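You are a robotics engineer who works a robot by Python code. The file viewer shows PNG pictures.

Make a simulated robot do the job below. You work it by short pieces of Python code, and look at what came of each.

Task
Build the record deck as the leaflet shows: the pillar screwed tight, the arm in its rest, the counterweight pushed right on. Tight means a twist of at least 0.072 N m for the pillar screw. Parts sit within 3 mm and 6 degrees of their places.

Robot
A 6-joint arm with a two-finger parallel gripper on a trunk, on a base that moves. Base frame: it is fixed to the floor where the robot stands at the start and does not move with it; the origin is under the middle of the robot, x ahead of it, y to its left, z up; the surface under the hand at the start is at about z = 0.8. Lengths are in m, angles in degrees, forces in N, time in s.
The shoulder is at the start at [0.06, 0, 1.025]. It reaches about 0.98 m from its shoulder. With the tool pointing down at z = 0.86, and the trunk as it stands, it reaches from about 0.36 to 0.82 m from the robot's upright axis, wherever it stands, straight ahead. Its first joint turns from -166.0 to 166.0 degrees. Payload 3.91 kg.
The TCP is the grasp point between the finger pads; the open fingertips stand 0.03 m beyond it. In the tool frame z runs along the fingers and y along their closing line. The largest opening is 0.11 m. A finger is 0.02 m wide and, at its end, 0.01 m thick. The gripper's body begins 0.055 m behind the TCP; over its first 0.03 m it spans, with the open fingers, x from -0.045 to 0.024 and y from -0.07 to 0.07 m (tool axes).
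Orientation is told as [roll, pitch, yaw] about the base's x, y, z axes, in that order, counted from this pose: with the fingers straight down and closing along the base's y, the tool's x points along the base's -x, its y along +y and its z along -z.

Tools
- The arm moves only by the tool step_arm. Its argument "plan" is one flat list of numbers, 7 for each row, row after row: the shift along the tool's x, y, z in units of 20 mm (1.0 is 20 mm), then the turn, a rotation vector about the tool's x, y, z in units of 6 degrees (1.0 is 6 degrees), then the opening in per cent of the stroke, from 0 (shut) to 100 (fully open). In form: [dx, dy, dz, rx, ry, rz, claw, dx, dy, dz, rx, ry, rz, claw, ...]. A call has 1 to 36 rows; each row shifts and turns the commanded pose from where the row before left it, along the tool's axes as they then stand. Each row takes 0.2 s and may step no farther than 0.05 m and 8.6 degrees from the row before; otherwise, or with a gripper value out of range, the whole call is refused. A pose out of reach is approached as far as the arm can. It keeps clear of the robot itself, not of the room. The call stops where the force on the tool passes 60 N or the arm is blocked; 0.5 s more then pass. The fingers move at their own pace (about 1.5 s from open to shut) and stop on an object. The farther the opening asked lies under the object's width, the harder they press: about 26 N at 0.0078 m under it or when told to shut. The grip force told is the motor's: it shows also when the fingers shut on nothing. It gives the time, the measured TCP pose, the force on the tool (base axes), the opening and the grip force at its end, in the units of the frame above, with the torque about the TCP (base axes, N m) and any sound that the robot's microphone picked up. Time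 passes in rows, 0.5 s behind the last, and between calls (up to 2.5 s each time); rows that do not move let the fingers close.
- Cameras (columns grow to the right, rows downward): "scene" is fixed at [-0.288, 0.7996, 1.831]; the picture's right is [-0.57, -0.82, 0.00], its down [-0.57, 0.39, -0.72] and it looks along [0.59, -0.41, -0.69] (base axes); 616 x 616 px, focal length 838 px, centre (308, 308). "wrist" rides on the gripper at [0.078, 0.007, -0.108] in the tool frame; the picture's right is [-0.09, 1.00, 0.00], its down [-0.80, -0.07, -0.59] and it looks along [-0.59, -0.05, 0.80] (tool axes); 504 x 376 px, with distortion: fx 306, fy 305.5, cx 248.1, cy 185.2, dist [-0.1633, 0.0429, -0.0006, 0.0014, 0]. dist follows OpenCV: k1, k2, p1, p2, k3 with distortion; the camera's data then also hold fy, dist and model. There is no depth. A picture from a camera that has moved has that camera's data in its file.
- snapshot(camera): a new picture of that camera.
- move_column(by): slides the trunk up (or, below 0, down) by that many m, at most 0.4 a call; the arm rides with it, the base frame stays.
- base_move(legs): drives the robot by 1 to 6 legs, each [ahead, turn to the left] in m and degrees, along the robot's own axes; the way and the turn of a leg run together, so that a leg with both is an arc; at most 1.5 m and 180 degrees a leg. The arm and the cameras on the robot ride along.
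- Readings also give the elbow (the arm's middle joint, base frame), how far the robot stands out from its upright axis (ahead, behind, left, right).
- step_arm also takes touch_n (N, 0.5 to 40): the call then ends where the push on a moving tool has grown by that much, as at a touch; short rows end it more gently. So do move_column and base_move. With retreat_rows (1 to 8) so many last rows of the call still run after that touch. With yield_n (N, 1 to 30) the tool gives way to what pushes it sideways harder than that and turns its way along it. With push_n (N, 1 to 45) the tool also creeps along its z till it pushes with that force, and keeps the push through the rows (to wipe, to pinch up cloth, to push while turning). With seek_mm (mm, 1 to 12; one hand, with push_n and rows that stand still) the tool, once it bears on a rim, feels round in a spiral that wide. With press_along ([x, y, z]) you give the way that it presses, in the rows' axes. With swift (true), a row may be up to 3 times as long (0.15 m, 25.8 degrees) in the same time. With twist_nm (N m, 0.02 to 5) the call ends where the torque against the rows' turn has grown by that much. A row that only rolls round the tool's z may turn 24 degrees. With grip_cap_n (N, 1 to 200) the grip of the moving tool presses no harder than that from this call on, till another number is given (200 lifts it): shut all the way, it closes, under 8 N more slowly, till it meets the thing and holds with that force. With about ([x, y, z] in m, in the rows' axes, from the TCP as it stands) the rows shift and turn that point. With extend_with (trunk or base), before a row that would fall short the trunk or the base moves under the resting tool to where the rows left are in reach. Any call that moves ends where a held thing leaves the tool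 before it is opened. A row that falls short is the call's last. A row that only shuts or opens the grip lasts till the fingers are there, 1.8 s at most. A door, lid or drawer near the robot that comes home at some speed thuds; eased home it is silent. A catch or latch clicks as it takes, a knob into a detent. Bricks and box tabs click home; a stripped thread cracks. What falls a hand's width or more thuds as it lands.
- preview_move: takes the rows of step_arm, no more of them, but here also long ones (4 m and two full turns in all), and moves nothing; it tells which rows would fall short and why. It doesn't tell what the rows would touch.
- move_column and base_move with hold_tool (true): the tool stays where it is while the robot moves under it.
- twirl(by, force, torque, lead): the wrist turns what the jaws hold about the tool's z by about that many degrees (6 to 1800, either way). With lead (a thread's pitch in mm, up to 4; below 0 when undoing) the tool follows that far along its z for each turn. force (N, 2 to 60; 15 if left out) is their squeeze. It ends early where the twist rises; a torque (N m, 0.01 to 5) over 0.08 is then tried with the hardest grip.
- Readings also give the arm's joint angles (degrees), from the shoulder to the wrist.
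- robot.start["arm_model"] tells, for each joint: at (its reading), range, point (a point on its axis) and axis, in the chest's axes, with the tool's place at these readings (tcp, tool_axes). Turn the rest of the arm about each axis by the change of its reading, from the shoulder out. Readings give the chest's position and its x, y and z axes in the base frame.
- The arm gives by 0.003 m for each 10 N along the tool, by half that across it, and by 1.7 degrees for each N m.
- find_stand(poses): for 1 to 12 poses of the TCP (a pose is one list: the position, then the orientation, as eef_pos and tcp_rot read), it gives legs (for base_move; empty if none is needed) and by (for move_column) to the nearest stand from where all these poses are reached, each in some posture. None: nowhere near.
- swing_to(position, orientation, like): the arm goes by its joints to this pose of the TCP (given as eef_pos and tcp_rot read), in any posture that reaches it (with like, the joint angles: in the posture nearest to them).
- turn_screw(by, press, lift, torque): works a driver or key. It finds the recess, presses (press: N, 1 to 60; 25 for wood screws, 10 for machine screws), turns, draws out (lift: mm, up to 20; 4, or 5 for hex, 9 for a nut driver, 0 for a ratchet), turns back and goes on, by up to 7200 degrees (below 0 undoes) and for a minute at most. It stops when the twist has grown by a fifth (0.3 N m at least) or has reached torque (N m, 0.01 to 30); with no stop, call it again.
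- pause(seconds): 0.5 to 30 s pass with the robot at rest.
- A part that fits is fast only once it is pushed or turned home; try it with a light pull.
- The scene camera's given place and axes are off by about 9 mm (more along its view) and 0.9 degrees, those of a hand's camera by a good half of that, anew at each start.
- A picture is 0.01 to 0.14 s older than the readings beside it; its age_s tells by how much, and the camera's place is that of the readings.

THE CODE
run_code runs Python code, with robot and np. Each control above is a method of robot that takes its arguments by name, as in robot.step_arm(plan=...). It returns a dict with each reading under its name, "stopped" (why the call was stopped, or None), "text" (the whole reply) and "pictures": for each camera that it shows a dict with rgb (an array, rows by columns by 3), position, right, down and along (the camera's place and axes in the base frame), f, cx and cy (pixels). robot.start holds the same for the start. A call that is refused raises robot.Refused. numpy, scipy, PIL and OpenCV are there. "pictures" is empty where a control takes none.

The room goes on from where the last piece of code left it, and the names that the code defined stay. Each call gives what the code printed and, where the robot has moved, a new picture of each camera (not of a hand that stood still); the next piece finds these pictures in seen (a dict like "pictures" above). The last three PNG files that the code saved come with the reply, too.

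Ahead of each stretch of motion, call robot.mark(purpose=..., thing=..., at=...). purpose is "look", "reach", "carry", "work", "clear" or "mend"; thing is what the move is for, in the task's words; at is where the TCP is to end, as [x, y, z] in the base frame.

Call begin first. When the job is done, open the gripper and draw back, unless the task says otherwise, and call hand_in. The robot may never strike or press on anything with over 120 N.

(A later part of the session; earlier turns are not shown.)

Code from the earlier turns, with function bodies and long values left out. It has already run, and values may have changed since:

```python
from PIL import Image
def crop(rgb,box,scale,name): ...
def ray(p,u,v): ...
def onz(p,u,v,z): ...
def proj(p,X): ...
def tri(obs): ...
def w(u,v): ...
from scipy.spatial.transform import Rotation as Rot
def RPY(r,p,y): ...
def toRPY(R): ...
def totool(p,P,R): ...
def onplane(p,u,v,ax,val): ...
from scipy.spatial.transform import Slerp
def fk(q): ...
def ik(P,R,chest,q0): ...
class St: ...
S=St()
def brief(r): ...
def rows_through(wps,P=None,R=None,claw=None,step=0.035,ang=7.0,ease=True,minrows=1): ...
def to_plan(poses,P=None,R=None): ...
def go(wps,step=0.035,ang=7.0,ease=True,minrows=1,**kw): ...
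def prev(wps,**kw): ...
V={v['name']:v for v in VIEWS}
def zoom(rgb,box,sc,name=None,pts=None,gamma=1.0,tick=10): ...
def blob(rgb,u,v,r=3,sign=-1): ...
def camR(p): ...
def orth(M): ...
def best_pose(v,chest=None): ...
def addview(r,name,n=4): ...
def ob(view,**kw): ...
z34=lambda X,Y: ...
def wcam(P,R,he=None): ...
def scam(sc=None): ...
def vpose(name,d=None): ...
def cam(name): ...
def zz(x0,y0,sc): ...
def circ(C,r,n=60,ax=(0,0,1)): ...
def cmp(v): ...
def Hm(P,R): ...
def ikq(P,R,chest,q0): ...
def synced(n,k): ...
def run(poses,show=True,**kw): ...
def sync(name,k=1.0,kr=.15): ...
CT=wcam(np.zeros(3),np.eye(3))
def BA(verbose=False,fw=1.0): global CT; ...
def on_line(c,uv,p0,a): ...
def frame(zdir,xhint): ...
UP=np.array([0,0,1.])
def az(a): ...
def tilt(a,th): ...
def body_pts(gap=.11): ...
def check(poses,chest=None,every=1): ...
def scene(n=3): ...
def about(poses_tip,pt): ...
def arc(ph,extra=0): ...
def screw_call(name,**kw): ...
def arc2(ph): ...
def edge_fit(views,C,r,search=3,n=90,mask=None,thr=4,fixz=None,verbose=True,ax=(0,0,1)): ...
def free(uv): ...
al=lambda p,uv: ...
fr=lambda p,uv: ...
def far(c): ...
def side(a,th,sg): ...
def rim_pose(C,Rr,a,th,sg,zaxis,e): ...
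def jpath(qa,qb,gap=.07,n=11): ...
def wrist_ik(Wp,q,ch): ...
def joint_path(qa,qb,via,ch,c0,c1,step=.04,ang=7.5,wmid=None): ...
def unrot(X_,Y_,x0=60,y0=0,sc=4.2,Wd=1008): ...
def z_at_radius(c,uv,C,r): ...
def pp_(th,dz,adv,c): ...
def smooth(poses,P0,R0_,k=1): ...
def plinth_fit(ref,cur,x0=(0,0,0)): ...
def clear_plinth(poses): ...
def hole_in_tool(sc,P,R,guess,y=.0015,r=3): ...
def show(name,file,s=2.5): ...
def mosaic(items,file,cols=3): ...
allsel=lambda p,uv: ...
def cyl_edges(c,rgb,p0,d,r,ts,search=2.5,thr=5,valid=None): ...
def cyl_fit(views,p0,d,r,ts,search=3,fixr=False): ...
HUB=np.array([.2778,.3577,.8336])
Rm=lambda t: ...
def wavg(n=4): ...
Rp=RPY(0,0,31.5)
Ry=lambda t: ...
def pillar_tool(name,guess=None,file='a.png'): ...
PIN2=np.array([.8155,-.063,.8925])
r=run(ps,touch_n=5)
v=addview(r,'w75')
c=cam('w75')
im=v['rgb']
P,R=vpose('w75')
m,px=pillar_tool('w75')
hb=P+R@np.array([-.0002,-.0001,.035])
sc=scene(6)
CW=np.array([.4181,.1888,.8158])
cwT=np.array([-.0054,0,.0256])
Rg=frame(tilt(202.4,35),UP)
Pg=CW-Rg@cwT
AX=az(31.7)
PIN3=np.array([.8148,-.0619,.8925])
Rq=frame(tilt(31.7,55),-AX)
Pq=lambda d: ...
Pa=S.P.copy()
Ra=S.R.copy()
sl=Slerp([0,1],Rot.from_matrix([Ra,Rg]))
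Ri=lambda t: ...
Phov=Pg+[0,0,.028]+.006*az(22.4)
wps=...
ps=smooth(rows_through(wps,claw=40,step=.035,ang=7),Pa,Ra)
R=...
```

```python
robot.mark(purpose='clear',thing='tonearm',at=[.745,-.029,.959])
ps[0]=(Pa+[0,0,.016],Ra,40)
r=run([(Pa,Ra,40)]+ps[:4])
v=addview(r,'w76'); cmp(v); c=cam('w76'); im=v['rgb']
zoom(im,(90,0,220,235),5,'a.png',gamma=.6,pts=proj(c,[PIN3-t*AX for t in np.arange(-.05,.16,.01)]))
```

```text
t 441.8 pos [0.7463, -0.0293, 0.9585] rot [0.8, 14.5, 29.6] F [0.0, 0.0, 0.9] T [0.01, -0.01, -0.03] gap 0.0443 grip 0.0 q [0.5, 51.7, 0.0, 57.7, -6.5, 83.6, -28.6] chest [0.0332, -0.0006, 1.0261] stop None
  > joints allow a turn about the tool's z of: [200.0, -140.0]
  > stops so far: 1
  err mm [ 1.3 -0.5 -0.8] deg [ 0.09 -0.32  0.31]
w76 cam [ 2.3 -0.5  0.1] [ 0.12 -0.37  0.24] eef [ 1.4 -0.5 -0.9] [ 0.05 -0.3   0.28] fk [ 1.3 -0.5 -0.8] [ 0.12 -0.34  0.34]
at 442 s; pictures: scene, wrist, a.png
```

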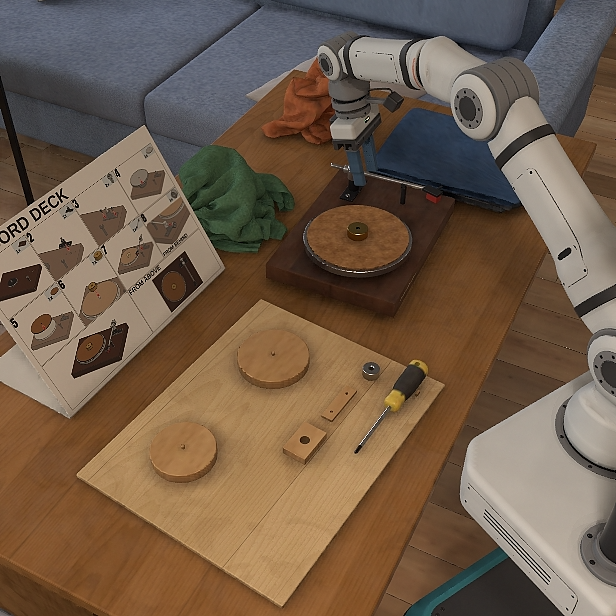

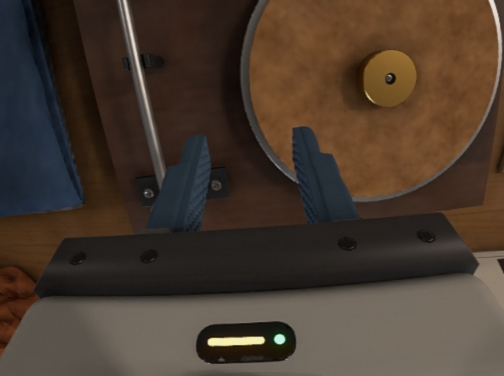

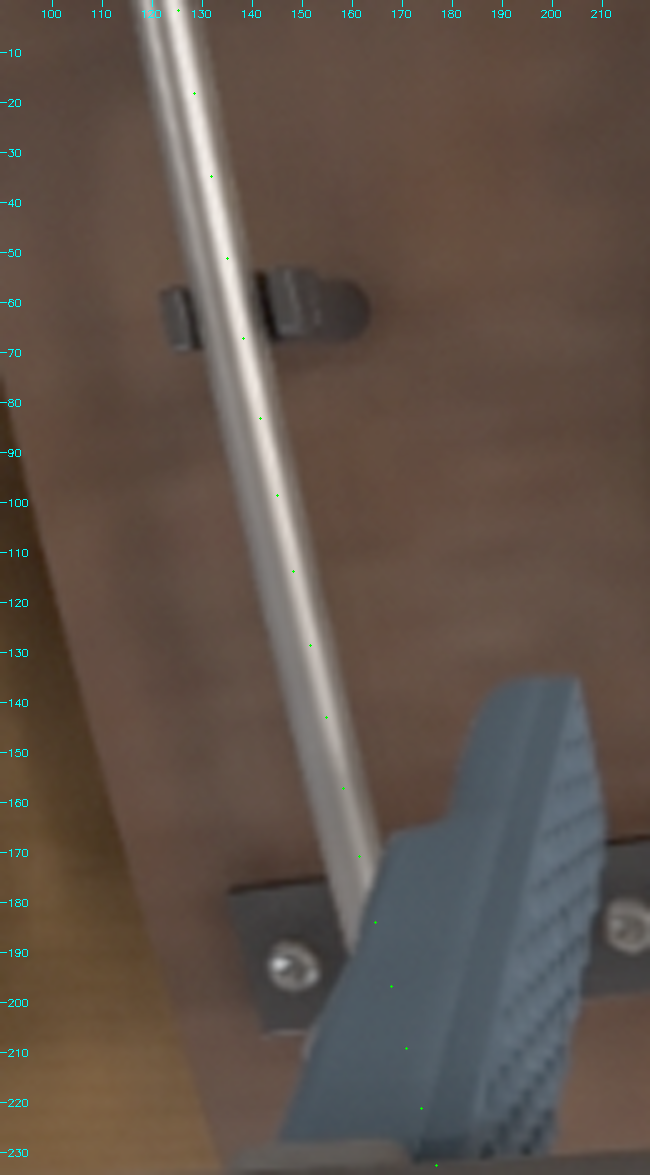

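```python
robot.mark(purpose='reach',thing='counterweight',at=[float(x) for x in Pg.round(4)])
rest_rows=ps[4:-1]+[((ps[-2][0]+2*ps[-1][0])/3,Rg,40),ps[-1]]
r=run(rest_rows)
v=addview(r,'w77'); cmp(v); c=cam('w77'); im=v['rgb']; P,R=vpose('w77')
pts=np.vstack([proj(c,circ(np.r_[CW[:2],.8242],.014,40)),proj(c,circ(np.r_[CW[:2],.8075],.014,40)),proj(c,circ(np.r_[CW[:2],.8242],.004,20))])
u,v_=proj(c,CW)[0]; x0,y0=int(u-60),int(v_-55); print(x0,y0)
zoom(im,(x0,y0,x0+120,y0+110),8,'a.png',gamma=.7,pts=pts)
```

```text
t 444.9 pos [0.4418, 0.1964, 0.8628] rot [-0.1, 54.8, 22.4] F [-0.2, -0.3, 0.7] T [-0.03, 0.02, 0.0] gap 0.0443 grip 0.0 q [-27.3, 48.5, 0.0, 96.6, 4.0, 89.6, 2.8] chest [0.033, -0.0003, 1.0261] stop None
  > joints allow a turn about the tool's z of: [170.0, -170.0]
  > stops so far: 1
  err mm [ 1.8 -1.7 -0.1] deg [ 0.05 -0.2   0.04]
w77 cam [ 2.1 -1.7 -0.2] [ 0.07 -0.13 -0.01] eef [ 1.6 -1.5 -0.1] [ 0.02 -0.21  0.08] fk [ 2.  -1.8 -0. ] [ 0.08 -0.19  0.  ]
196 111
at 445 s; pictures: scene, wrist, a.png
```

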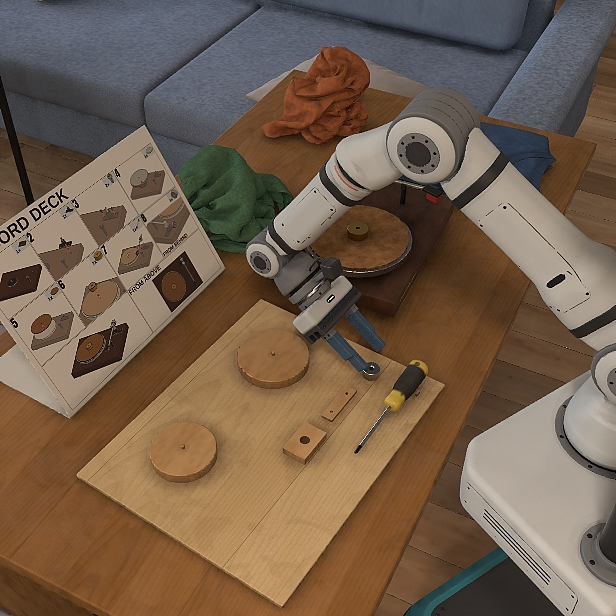

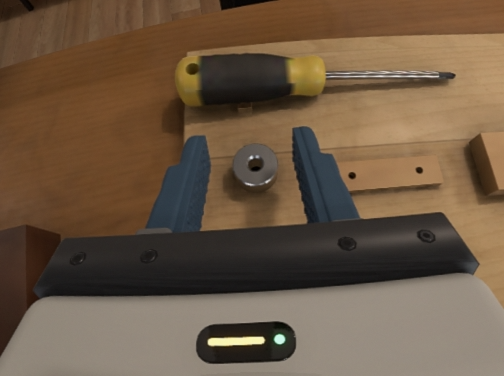

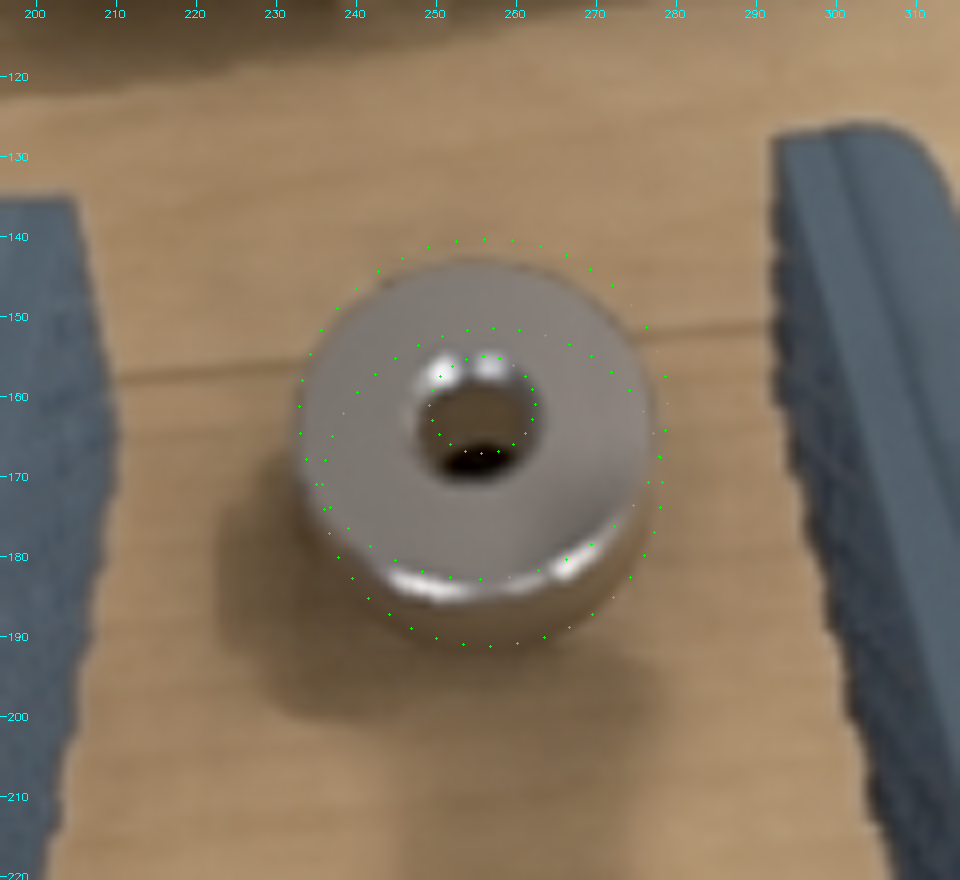

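```python
h=edge_fit([(c,im,allsel)],[.4193,.1888,.8235],.014,search=2.5,fixz=.8235)
hh=edge_fit([(c,im,allsel)],[.4193,.1888,.8235],.0052,search=2,fixz=.8235)
lst=[]
for n in V:
    try: cc=cam(n)
    except Exception: continue
    d=CW-cc['position']
    if d@cc['along']>.05 and np.linalg.norm(d)<.26:
        u,v_=proj(cc,CW)[0]
        if 15<u<490 and 15<v_<205 and d@cc['along']/np.linalg.norm(d)>.65: lst.append(n); print(n,round(u),round(v_),np.linalg.norm(d).round(3),(d/np.linalg.norm(d)).round(2))
ims=[]
for n in lst[-6:]:
    cc=cam(n); u,v_=proj(cc,CW)[0]; x0,y0=int(np.clip(u-35,0,434)),int(max(0,v_-35))
    pts=np.vstack([proj(cc,circ(h[:3],.014,30)),proj(cc,circ(np.r_[h[:2],.8075],.014,30))])
    ims.append(zoom(V[n]['rgb'],(x0,y0,x0+70,y0+70),6,gamma=.7,pts=pts))
while len(ims)%3: ims.append(ims[0]*0)
Image.fromarray(np.vstack([np.hstack(ims[i:i+3]) for i in range(0,len(ims),3)])).save('a.png')
print(R.T@(np.r_[h[:2],.8155]-P))
```

```text
circle [0.4193 0.1884 0.8235 0.0138] n 90 rms 0.39
circle [0.4198 0.189  0.8235 0.0046] n 90 rms 0.32
w11 154 117 0.204 [ 0.45 -0.16 -0.88]
w12 137 141 0.172 [ 0.52 -0.2  -0.83]
w13 139 143 0.174 [ 0.53 -0.19 -0.83]
w14 151 124 0.196 [ 0.47 -0.17 -0.87]
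w21 82 137 0.208 [ 0.52 -0.35 -0.78]
w22 66 152 0.198 [ 0.56 -0.38 -0.73]
w23 66 152 0.198 [ 0.56 -0.38 -0.73]
w28 344 115 0.231 [ 0.    0.69 -0.72]
w29 375 176 0.17 [ 0.14  0.56 -0.81]
w47 370 155 0.178 [ 0.11  0.61 -0.79]
w57 104 85 0.119 [ 0.52  0.62 -0.59]
w58 53 121 0.09 [ 0.52  0.49 -0.7 ]
w77 256 166 0.194 [-0.34 -0.16 -0.93]
[-0.0248234   0.00146274  0.04690064]
at 445 s; pictures: a.png
```

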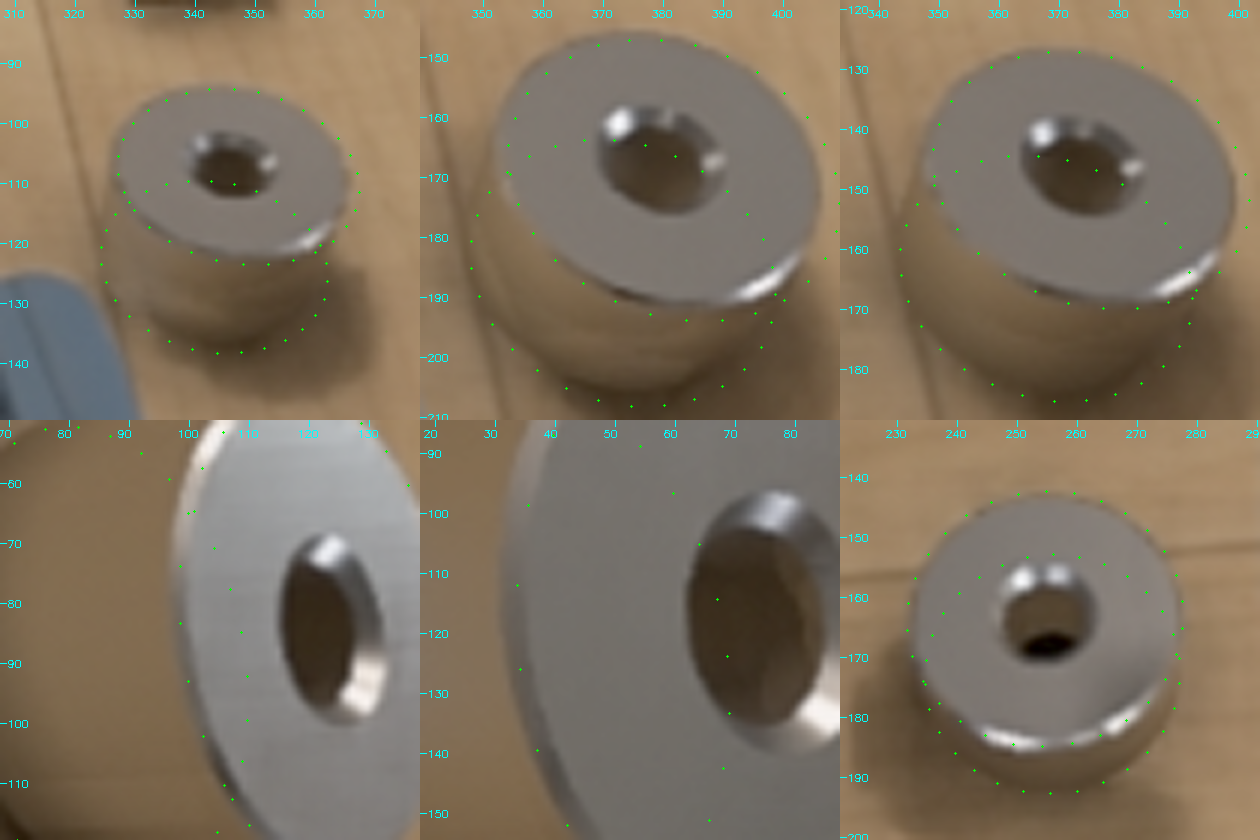

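```python
sync('w77',.8,.3)
CW=np.array([.4191,.1885,.8157]); Pg=CW-Rg@cwT
ps=rows_through([(Pg+[.001,0.0004,.01],Rg,38),(Pg,Rg,35)],step=.008)
r=run(ps,touch_n=4)
v=addview(r,'w78'); cmp(v); c=cam('w78'); im=v['rgb']; P,R=vpose('w78')
h=edge_fit([(c,im,allsel)],[.4193,.1885,.8235],.0138,search=3,fixz=.8235)
print(P,R.T@(np.r_[h[:2],.8155]-P), 'corner z',(P+R@[-.01,0,.03])[2])
pts=np.vstack([proj(c,circ(h[:3],h[3],40)),proj(c,circ(np.r_[h[:2],.8075],.014,40)),proj(CT,[[x,y*r['finger_gap']/2,.03] for x in(-.01,.01) for y in(-1,1)])])
zoom(im,(180,95,320,215),7,'a.png',gamma=.7,pts=pts)
```

```text
t 447.3 pos [0.4343, 0.1975, 0.8356] rot [0.0, 54.8, 22.4] F [-0.3, -0.4, -0.6] T [-0.03, 0.04, 0.01] gap 0.0391 grip 0.1 q [-27.7, 51.2, 0.0, 97.2, 4.4, 86.5, 2.8] chest [0.0331, -0.0003, 1.0261] stop None
  > joints allow a turn about the tool's z of: [170.0, -170.0]
  > stops so far: 1
  err mm [-1.1  1.9  0.2] deg [ 0.04 -0.09 -0.03]
w78 cam [ 0.8  2.1 -0.9] [ 0.04 -0.14 -0.04] eef [-1.3  2.2  0.8] [ 0.08 -0.18  0.  ] fk [-0.8  1.6 -0.3] [ 0.01  0.01 -0.06]
circle [0.4195 0.189  0.8235 0.0137] n 89 rms 0.41
[0.43519602 0.19725248 0.83466874] [-0.00554185 -0.00164514  0.02545197] corner z 0.8092374120725223
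at 447 s; pictures: scene, wrist, a.png
```

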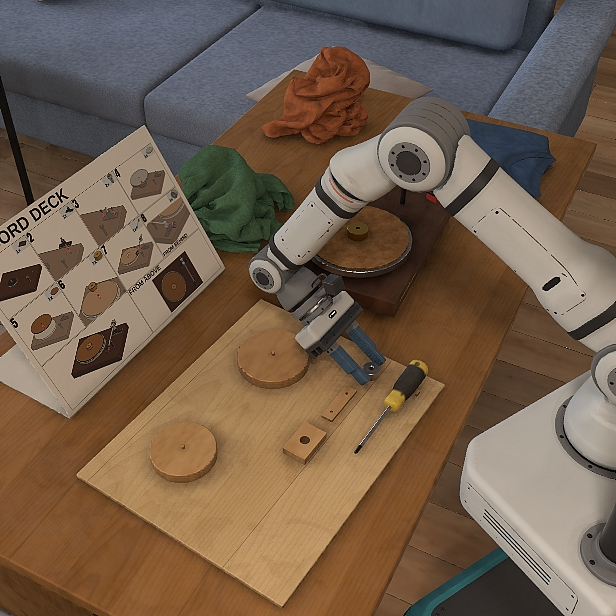

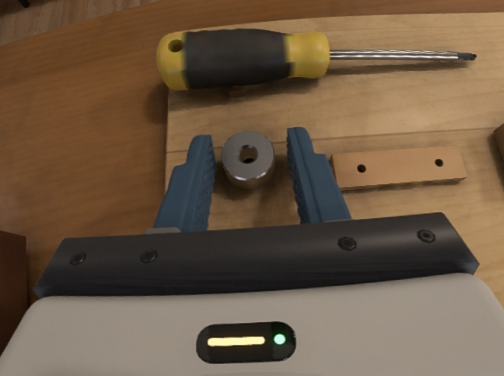

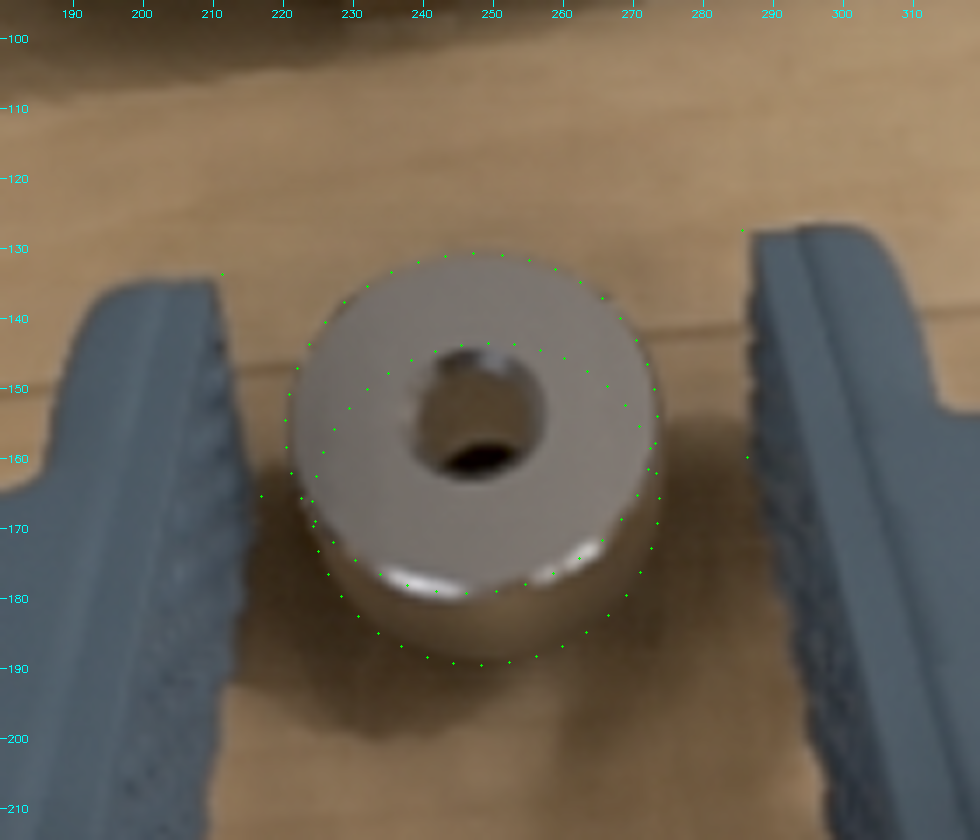

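```python
Pc=S.P-.0011*S.R[:,1]
r=run([(Pc,S.R.copy(),31),(Pc,S.R.copy(),0)])
v=addview(r,'w79',6); cmp(v); c=cam('w79'); im=v['rgb']; P,R=vpose('w79')
h=edge_fit([(c,im,allsel)],[.4193,.189,.8235],.0138,search=3,fixz=.8235)
hh=edge_fit([(c,im,allsel)],h[:3],.005,search=2,fixz=.8235)
print(P,R.T@(h[:3]-P),R.T@(hh[:3]-P),R.T@-UP)
pts=np.vstack([proj(c,circ(h[:3],h[3],40)),proj(c,circ(np.r_[h[:2],.8075],.014,40)),proj(c,circ(h[:3],.0052,20)),proj(c,circ(np.r_[h[:2],.8085],.0042,20))])
zoom(im,(200,110,300,205),10,'a.png',gamma=.7,pts=pts)
```

```text
t 448.1 pos [0.4346, 0.1962, 0.835] rot [0.0, 55.0, 22.4] F [0.0, 0.3, 0.2] T [-0.02, 0.05, -0.01] gap 0.0273 grip 25.7 q [-27.6, 51.2, 0.0, 97.0, 4.3, 86.7, 2.7] chest [0.0331, -0.0003, 1.0261] stop None
  > joints allow a turn about the tool's z of: [170.0, -170.0]
  > stops so far: 1
  err mm [-0.6  2.   0.3] deg [ 0.02  0.01 -0.  ]
w79 cam [0.5 1.9 0.8] [ 0.07 -0.08 -0.01] eef [-1.4  1.9  0.2] [-0. -0. -0.] fk [0.2 2.1 0.4] [ 0.05  0.02 -0.01]
circle [0.4185 0.1893 0.8235 0.0138] n 81 rms 0.32
circle [0.4184 0.1891 0.8235 0.0053] n 78 rms 0.18
[0.43578076 0.19625444 0.83527234] [0.00101626 0.00016534 0.02195989] [1.15018681e-03 2.50376690e-05 2.21508277e-02] [-8.18866750e-01 -5.62680337e-04  5.73983388e-01]
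at 448 s; pictures: scene, wrist, a.png
```

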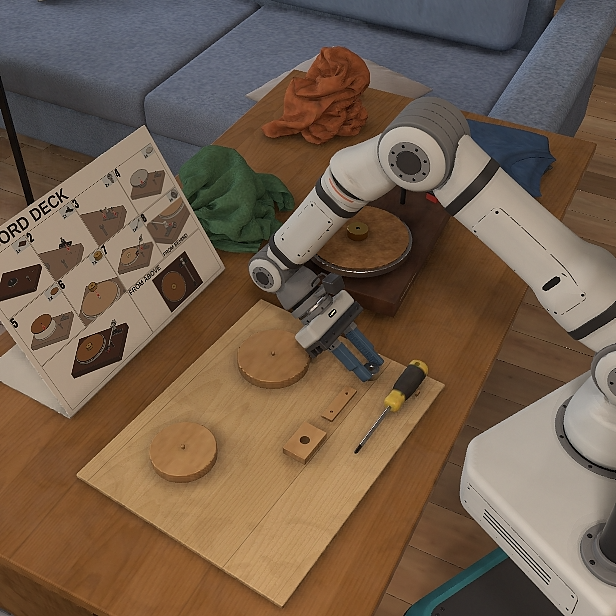

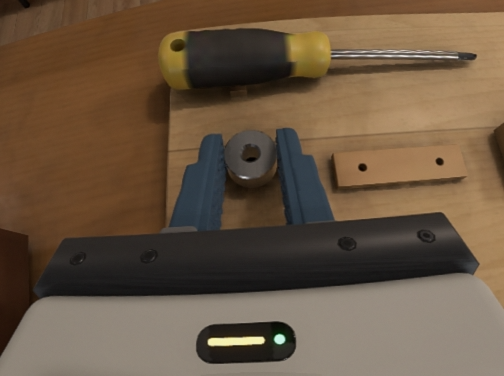

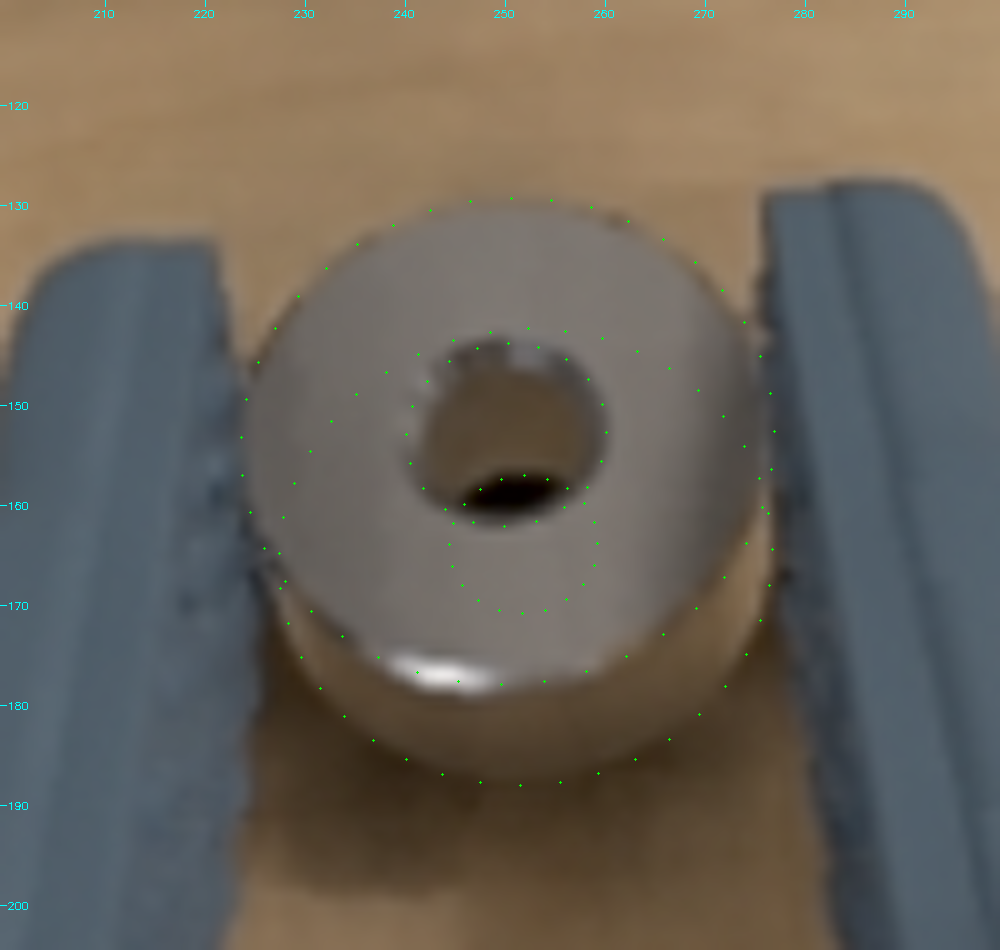

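```python
sync('w79',.6,.2)
FT=np.array([.0011,.0001,.0220]); HT=np.array([-.819,0,.574])
AX=az(31.7); Rq=frame(tilt(31.7,55),-AX)
PIN3=np.array([.8150,-.0620,.8920])
Pa=S.P.copy();Ra=S.R.copy(); Fa=Pa+Ra@FT
sl=Slerp([0,1],Rot.from_matrix([Ra,Rq])); Ri=lambda t:sl(t).as_matrix()
Fq=PIN3+.0605*AX
wps=[(Fa+[0,0,.03],Ra,0),(Fa+[.025,-.008,.085],Ri(.06),0),(np.array([.55,.135,.945]),Ri(.33),0),(np.r_[Fq[:2]+[-.035,.03],.945],Ri(.97),0),(Fq+.003*AX+[0,0,.028],Rq,0),(Fq,Rq,0)]
pf=smooth(rows_through(wps,P=Fa,step=.032,ang=6),Fa,Ra)
pf=pf[:-1]+[((pf[-2][0]+3*pf[-1][0])/4,Rq,0),pf[-1]]
ps=about(pf,FT)
check([(p,R,25) for p,R,c_ in ps],every=2); print([p.round(3).tolist() for p,_,_ in pf[-7:]])
print(robot.preview_move(plan=to_plan(ps))['text'])
cc=wcam(ps[-1][0],Rq); print(proj(cc,[PIN3+[0,0,.008],PIN3+.0195*AX,PIN3+.0496*AX,Fq]).round(1))
```

```text
0 [0.437 0.195 0.854] [-27.4  49.   97.6   4.1  88.    2.7] 0.0 low [0.429 0.166 0.828]
2 [0.456 0.188 0.906] [-26.1  42.6  97.2   2.8  90.6   1.8] 0.0 low [0.45  0.16  0.879]
4 [0.496 0.17  0.938] [-22.8  38.   95.2   0.2  87.6  -1.4] 0.0 low [0.495 0.144 0.908]
6 [0.544 0.147 0.957] [-18.8  34.8  93.2  -1.7  81.4  -5.9] 0.0 low [0.548 0.123 0.925]
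8 [0.594 0.12  0.966] [-14.3  33.4  91.2  -2.   73.3 -11.3] 0.0 low [0.604 0.1   0.933]
10 [0.645 0.092 0.967] [ -9.5  33.5  89.2  -0.2  64.  -17.9] 0.0 low [0.662 0.075 0.935]
12 [0.697 0.063 0.967] [ -4.8  34.7  87.    4.3  54.7 -26.2] 0.0 low [0.701 0.04  0.936]
14 [0.748 0.035 0.966] [ -0.3  37.2  84.   12.5  46.  -37.2] 0.0 low [0.759 0.014 0.934]
16 [0.8   0.006 0.965] [  4.   41.1  79.6  25.3  39.4 -51.8] 0.0 low [ 0.816 -0.012  0.933]
18 [ 0.844 -0.024  0.946] [  7.3  47.5  72.7  35.1  37.6 -62.9] 0.0 low [ 0.864 -0.039  0.915]
20 [ 0.856 -0.036  0.915] [  8.3  51.4  70.6  38.6  36.3 -67.3] 0.0 low [ 0.871 -0.043  0.885]
21 [ 0.857 -0.036  0.911] [  8.4  51.8  70.5  38.9  36.1 -67.7] 0.0 low [ 0.871 -0.043  0.88 ]
[[0.78, 0.024, 0.945], [0.808, 0.011, 0.944], [0.833, -0.003, 0.94], [0.854, -0.018, 0.927], [0.865, -0.027, 0.909], [0.866, -0.029, 0.896], [0.866, -0.03, 0.892]]
every row is in reach
[[239.5  97.9]
 [243.3 109.5]
 [248.6 143.4]
 [250.  152.7]]
at 448 s; pictures: scene, wrist
```

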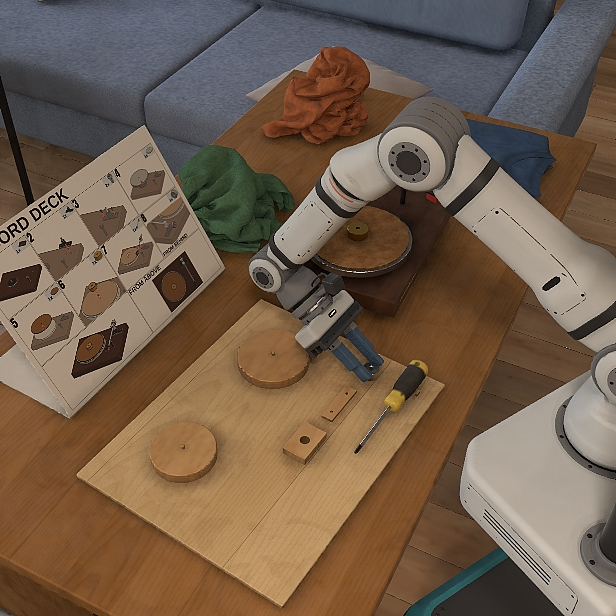

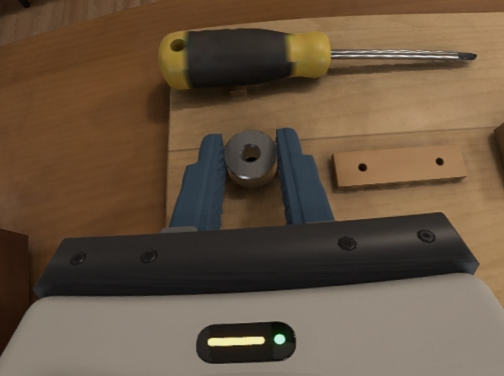

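```python
robot.mark(purpose='carry',thing='counterweight',at=[float(x) for x in (PIN3+.0195*AX-Rq@FT).round(4)])
r=run(ps[:-2])
v=addview(r,'w80',6); cmp(v); c=cam('w80'); im=v['rgb']; P,R=vpose('w80')
m,px=pillar_tool('w80',PIN3)
pts=np.vstack([px,proj(c,circ(np.r_[PIN3[:2],.9002],.0109,30)),proj(c,circ(PIN3+.0496*AX,.004,16,AX)),proj(c,circ(PIN3+.0195*AX,.007,16,AX)),proj(CT,circ(FT,.0138,30,HT)),proj(CT,circ(FT,.0052,20,HT))])
zoom(im,(175,40,325,195),7,'a.png',gamma=.7,pts=pts)
```

```text
t 452.6 pos [0.8526, -0.0338, 0.925] rot [0.0, -34.8, 31.6] F [-0.3, -0.3, -0.6] T [-0.01, 0.03, 0.0] gap 0.0273 grip 26.1 q [8.2, 50.4, 0.0, 70.7, 37.6, 37.1, -66.0] chest [0.033, -0.0002, 1.0261] stop None
  > joints allow a turn about the tool's z of: [240.0, -100.0]
  > stops so far: 1
  err mm [-1.5 -0.5 -2.4] deg [ 0.07  0.01 -0.02]
w80 cam [-2.4 -0.7 -1.5] [ 0.13 -0.01 -0.06] eef [-2.2 -0.6 -2.4] [-0.   -0.03 -0.08] fk [-0.8 -0.4 -2.4] [0.13 0.06 0.05]
code106:9: RuntimeWarning: invalid value encountered in scalar divide
  w_=np.clip((I-bg-6)/10,0,1)*(np.hypot(xx-u,yy-v_)<10); u,v_=(w_*xx).sum()/w_.sum(),(w_*yy).sum()/w_.sum()
Traceback (most recent call last):
  File "code115", line 4, in <module>
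    m,px=pillar_tool('w80',PIN3)
         ~~~~~~~~~~~^^^^^^^^^^^^
  File "code106", line 8, in pillar_tool
    yy,xx=np.mgrid[int(v_)-11:int(v_)+12,int(u)-11:int(u)+12]; I=im[yy,xx].astype(float).mean(2); bg=np.percentile(I,25)
                   ~~~^^^^
ValueError: cannot convert float NaN to integer
at 453 s; pictures: scene, wrist
```

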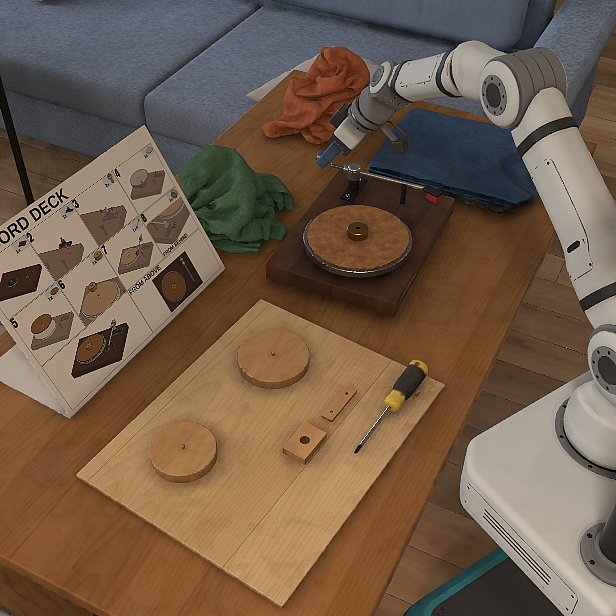

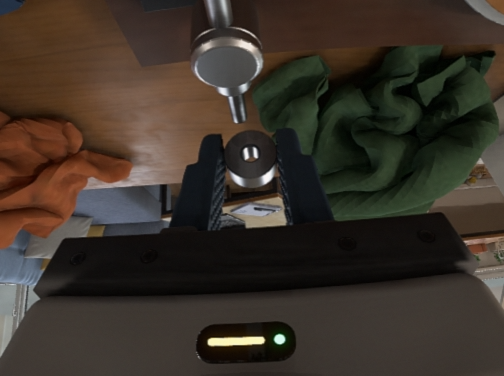

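```python
pts=np.vstack([proj(c,circ(np.r_[PIN3[:2],.9002],.0109,30)),proj(c,circ(PIN3+.0496*AX,.004,16,AX)),proj(c,circ(PIN3+.0195*AX,.007,16,AX)),proj(CT,circ(FT,.0138,30,HT)),proj(CT,circ(FT,.0052,20,HT))])
zoom(im,(180,15,300,195),7,'a.png',gamma=.7,pts=pts)
h=edge_fit([(c,im,allsel)],np.r_[PIN3[:2],.9002],.0109,search=4,fixz=.9002)
sc=scene(6); zoom(sc,(305,130,385,210),12,'b.png',gamma=.6,pts=proj(scam(),[PIN3+t*AX for t in(-.03,.0195,.0496)]+[P+R@FT]))
```

```text
circle [ 0.8153 -0.062   0.9002  0.0111] n 82 rms 0.3
at 453 s; pictures: a.png, b.png
```

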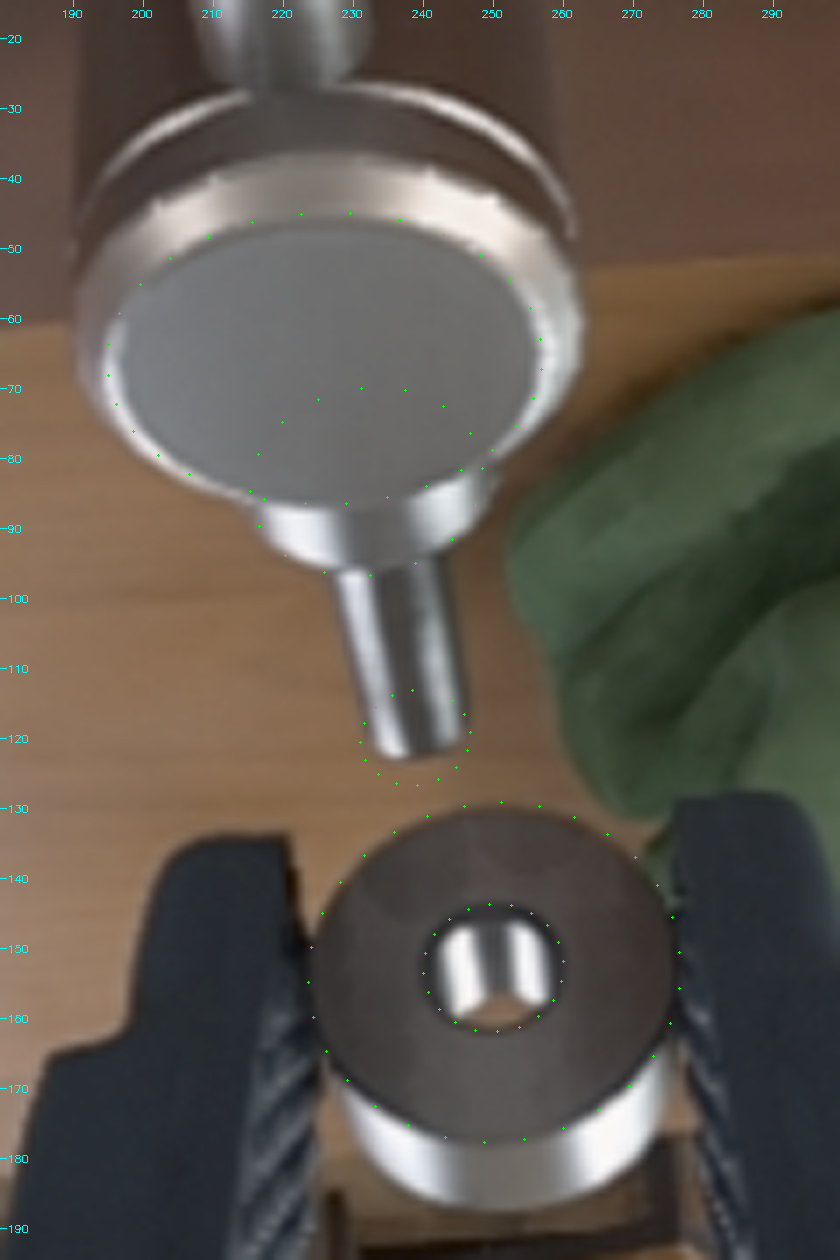

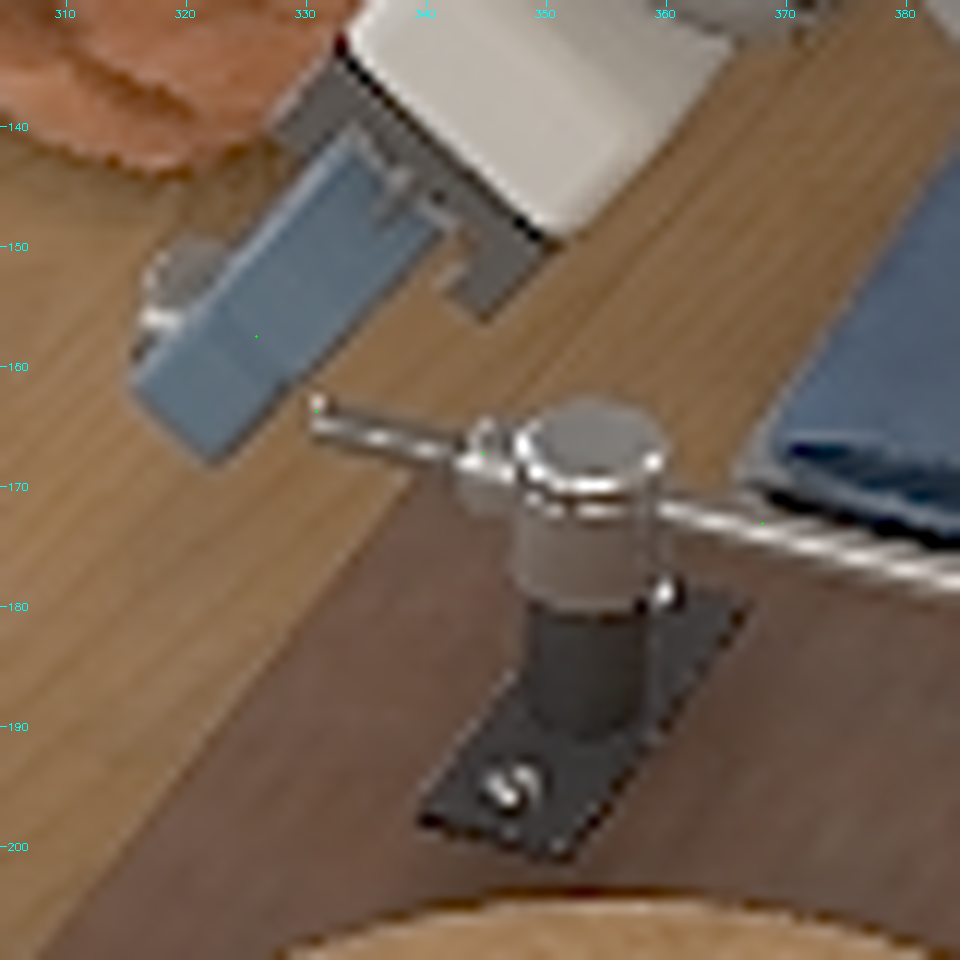

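```python
def armpts(top,ax,dz=-.0080,Lc=.0195,rc=.007,Ls=.0480,rs=.0039):
    a0=top+[0,0,dz]
    return np.vstack([circ(top,.0109,24),circ(a0+Lc*ax,rc,24,ax),circ(a0+Ls*ax,rs,16,ax),circ(a0+(Ls+.0015)*ax,rs-.0015,8,ax)])
ims=[]
for n in ['w63','w70','w46','w32','w2','w80']:
    cc=cam(n); rgb=V[n]['rgb']
    g=HUB if n!='w80' else np.r_[PIN3[:2],.9002]; ax=az(292.35) if n!='w80' else AX
    if n=='w70': g=HUB+[-.001,0,0]
    hh=edge_fit([(cc,rgb,allsel)],g,.0109,search=2,fixz=g[2])
    u,v_=proj(cc,hh[:3]+[0,0,-.008]+.028*ax)[0]; x0,y0=int(np.clip(u-35,0,434)),int(max(0,v_-35))
    ims.append(zoom(rgb,(x0,y0,x0+70,y0+70),7,gamma=.7,pts=proj(cc,armpts(hh[:3],ax))))
Image.fromarray(np.vstack([np.hstack(ims[i:i+3]) for i in range(0,len(ims),3)])).save('a.png')
```

```text
circle [0.2781 0.3576 0.8336 0.0108] n 53 rms 0.49
circle [0.277  0.357  0.8336 0.0111] n 76 rms 0.39
circle [0.2775 0.3574 0.8336 0.0108] n 86 rms 0.12
circle [0.2772 0.3571 0.8336 0.0113] n 85 rms 0.36
circle [0.2772 0.3582 0.8336 0.0113] n 53 rms 0.33
circle [ 0.8153 -0.062   0.9002  0.0111] n 82 rms 0.3
at 453 s; pictures: a.png
```

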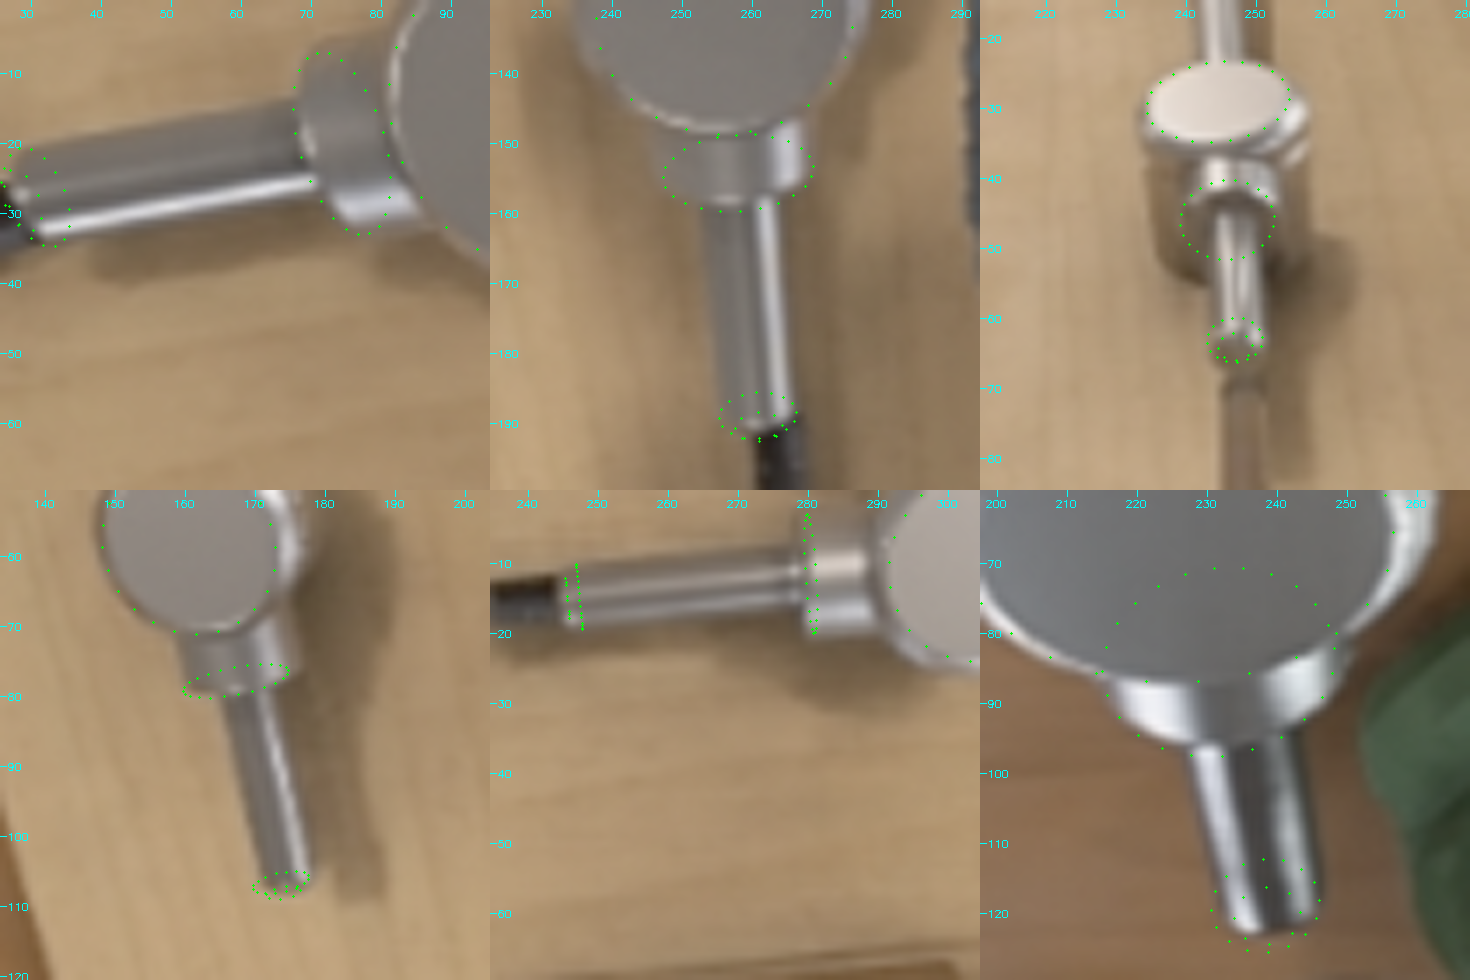

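```python
def armpts(top,ax,dz=-.009,Lc=.0193,rc=.007,Ls=.0478,rs=.0038):
    a0=top+[0,0,dz]
    return np.vstack([circ(top,.0109,24),circ(a0+Lc*ax,rc,24,ax),circ(a0+Ls*ax,rs,16,ax),circ(a0+(Ls+.0012)*ax,rs-.0012,8,ax)])
ims=[]
for n in ['w63','w70','w46','w32','w73','w80']:
    cc=cam(n); rgb=V[n]['rgb']
    g=HUB if n!='w80' else np.r_[PIN3[:2],.9002]; ax=az(292.35) if n!='w80' else AX
    if n=='w70': g=HUB+[-.001,0,0]
    if n=='w73': P_,R_=vpose(n); g=P_+R_@[-.0002,0,.009]; ax=-R_[:,0]
    hh=edge_fit([(cc,rgb,allsel)],g,.0109,search=2,fixz=g[2],verbose=False)
    u,v_=proj(cc,hh[:3]+[0,0,-.008]+.028*ax)[0]; x0,y0=int(np.clip(u-35,0,434)),int(max(0,v_-35))
    ims.append(zoom(rgb,(x0,y0,x0+70,y0+70),7,gamma=.7,pts=proj(cc,armpts(hh[:3],ax))))
Image.fromarray(np.vstack([np.hstack(ims[i:i+3]) for i in range(0,len(ims),3)])).save('a.png')
a0=np.array([.8153,-.062,.8912]); LAT=az(121.7)
Fw=P+R@FT; d=Fw-a0; print('face: along',d@AX,'lat',d@LAT,'up',d[2], 'axis',R@HT, toRPY(R))
```

```text
face: along 0.05857106307038554 lat 0.0043695987060286025 up 0.015429551006326259 axis [ 0.85124842  0.52497539 -0.00373748] [  0.1263803  -34.81069056  31.5901118 ]
at 453 s; pictures: a.png
```

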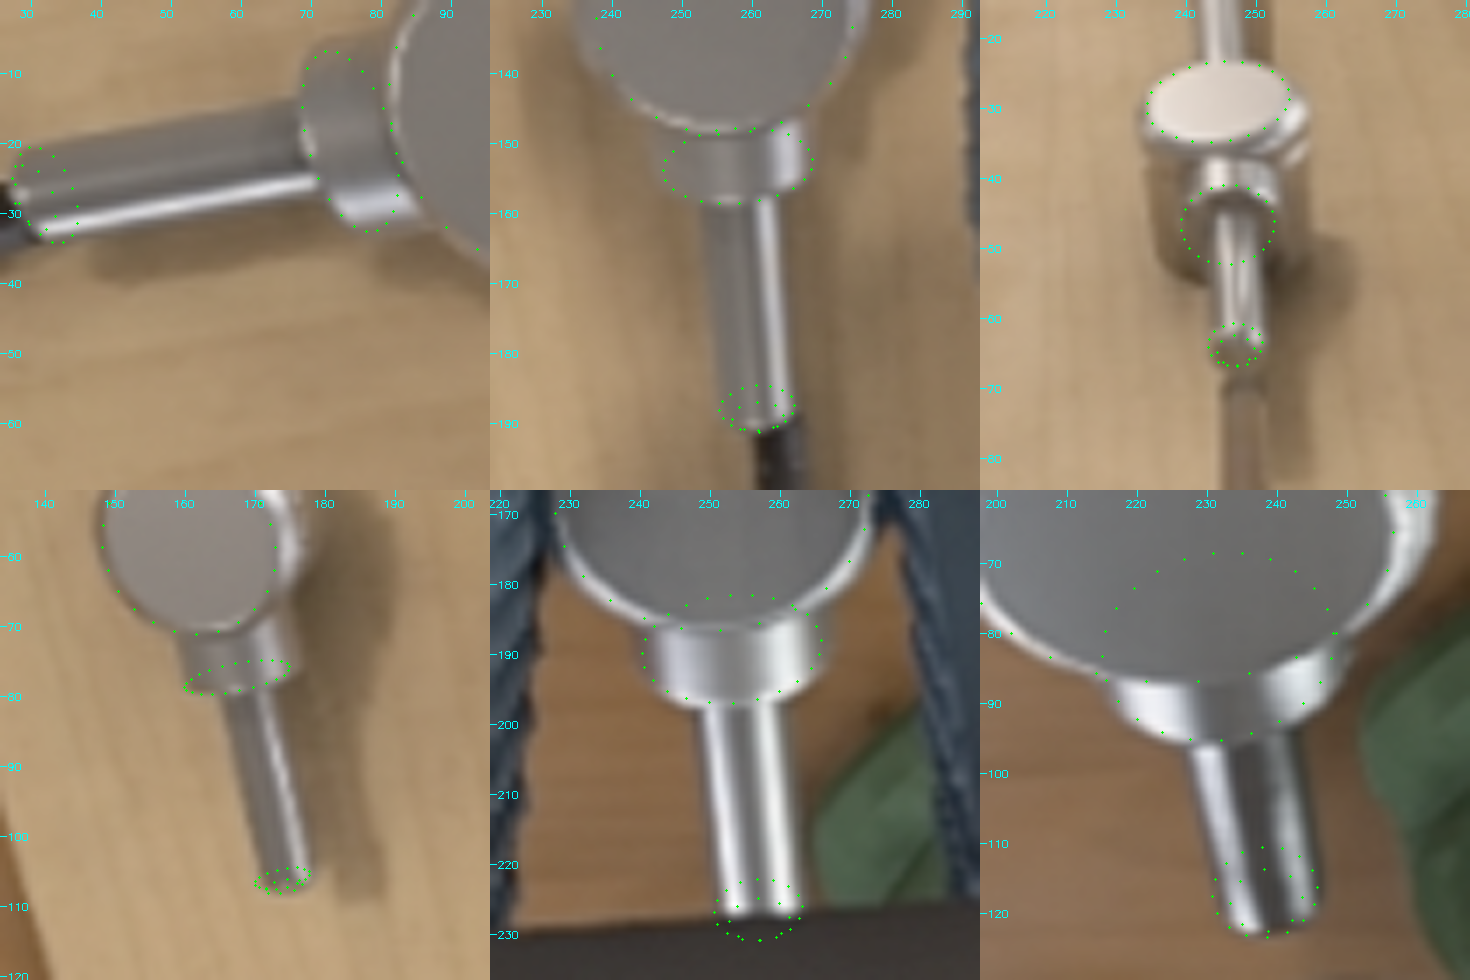

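```python
sync('w80',.6,.3)
Fa=S.P+S.R@FT
pf=[(a0+.0585*AX+.002*LAT+[0,0,.008],Rq,0),(a0+.058*AX+[0,0,.002],Rq,0),(a0+.056*AX,Rq,0),(a0+.0535*AX,Rq,0)]
r=run(about(pf,FT))
def look(name):
    global c,im,P,R
    v=addview(r,name,6); cmp(v); c=cam(name); im=v['rgb']; P,R=vpose(name)
    hh=edge_fit([(c,im,allsel)],np.r_[a0[:2],.9002],.0109,search=5,fixz=.9002)
    hh=edge_fit([(c,im,allsel)],hh[:3],.0109,search=2,fixz=.9002)
    f=edge_fit([(CT,im,lambda p,uv:np.abs(p[:,1])<.012)],FT,.0138,search=2,fixz=FT[2],ax=HT)
    A=hh[:3]-[0,0,.009]; d=P+R@f[:3]-A; print('face: along %.1f lat %.1f up %.1f'%(d@AX*1e3,d@LAT*1e3,d[2]*1e3))
    pts=np.vstack([proj(c,armpts(hh[:3],AX)),proj(CT,circ(f[:3],.0138,30,HT)),proj(CT,circ(f[:3],.0052,20,HT))])
    zoom(im,(190,55,300,195),8,'a.png',gamma=.7,pts=pts); return A,d
A,d=look('w81')
```

```text
t 453.7 pos [0.8507, -0.0384, 0.9099] rot [0.1, -34.8, 31.6] F [1.0, 0.1, -0.3] T [-0.01, 0.01, 0.0] gap 0.0273 grip 26.0 q [8.7, 51.2, 0.0, 71.6, 39.2, 35.9, -68.4] chest [0.0332, -0.0004, 1.0261] stop None
  > joints allow a turn about the tool's z of: [240.0, -100.0]
  > stops so far: 1
  err mm [0.4 1.1 0.4] deg [-0.05  0.18 -0.01]
w81 cam [0.  1.3 2. ] [ 0.04  0.17 -0.13] eef [-0.2  1.7  0. ] [-0.04  0.21 -0.04] fk [1.1 0.6 0.7] [-0.07  0.15  0.02]
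circle [ 0.8165 -0.0612  0.9002  0.011 ] n 85 rms 0.52
circle [ 0.8167 -0.061   0.9002  0.0109] n 76 rms 0.31
circle [0.0008 0.     0.022  0.0137] n 55 rms 0.1
face: along 52.9 lat 0.7 up 1.1
at 454 s; pictures: scene, wrist, a.png
```

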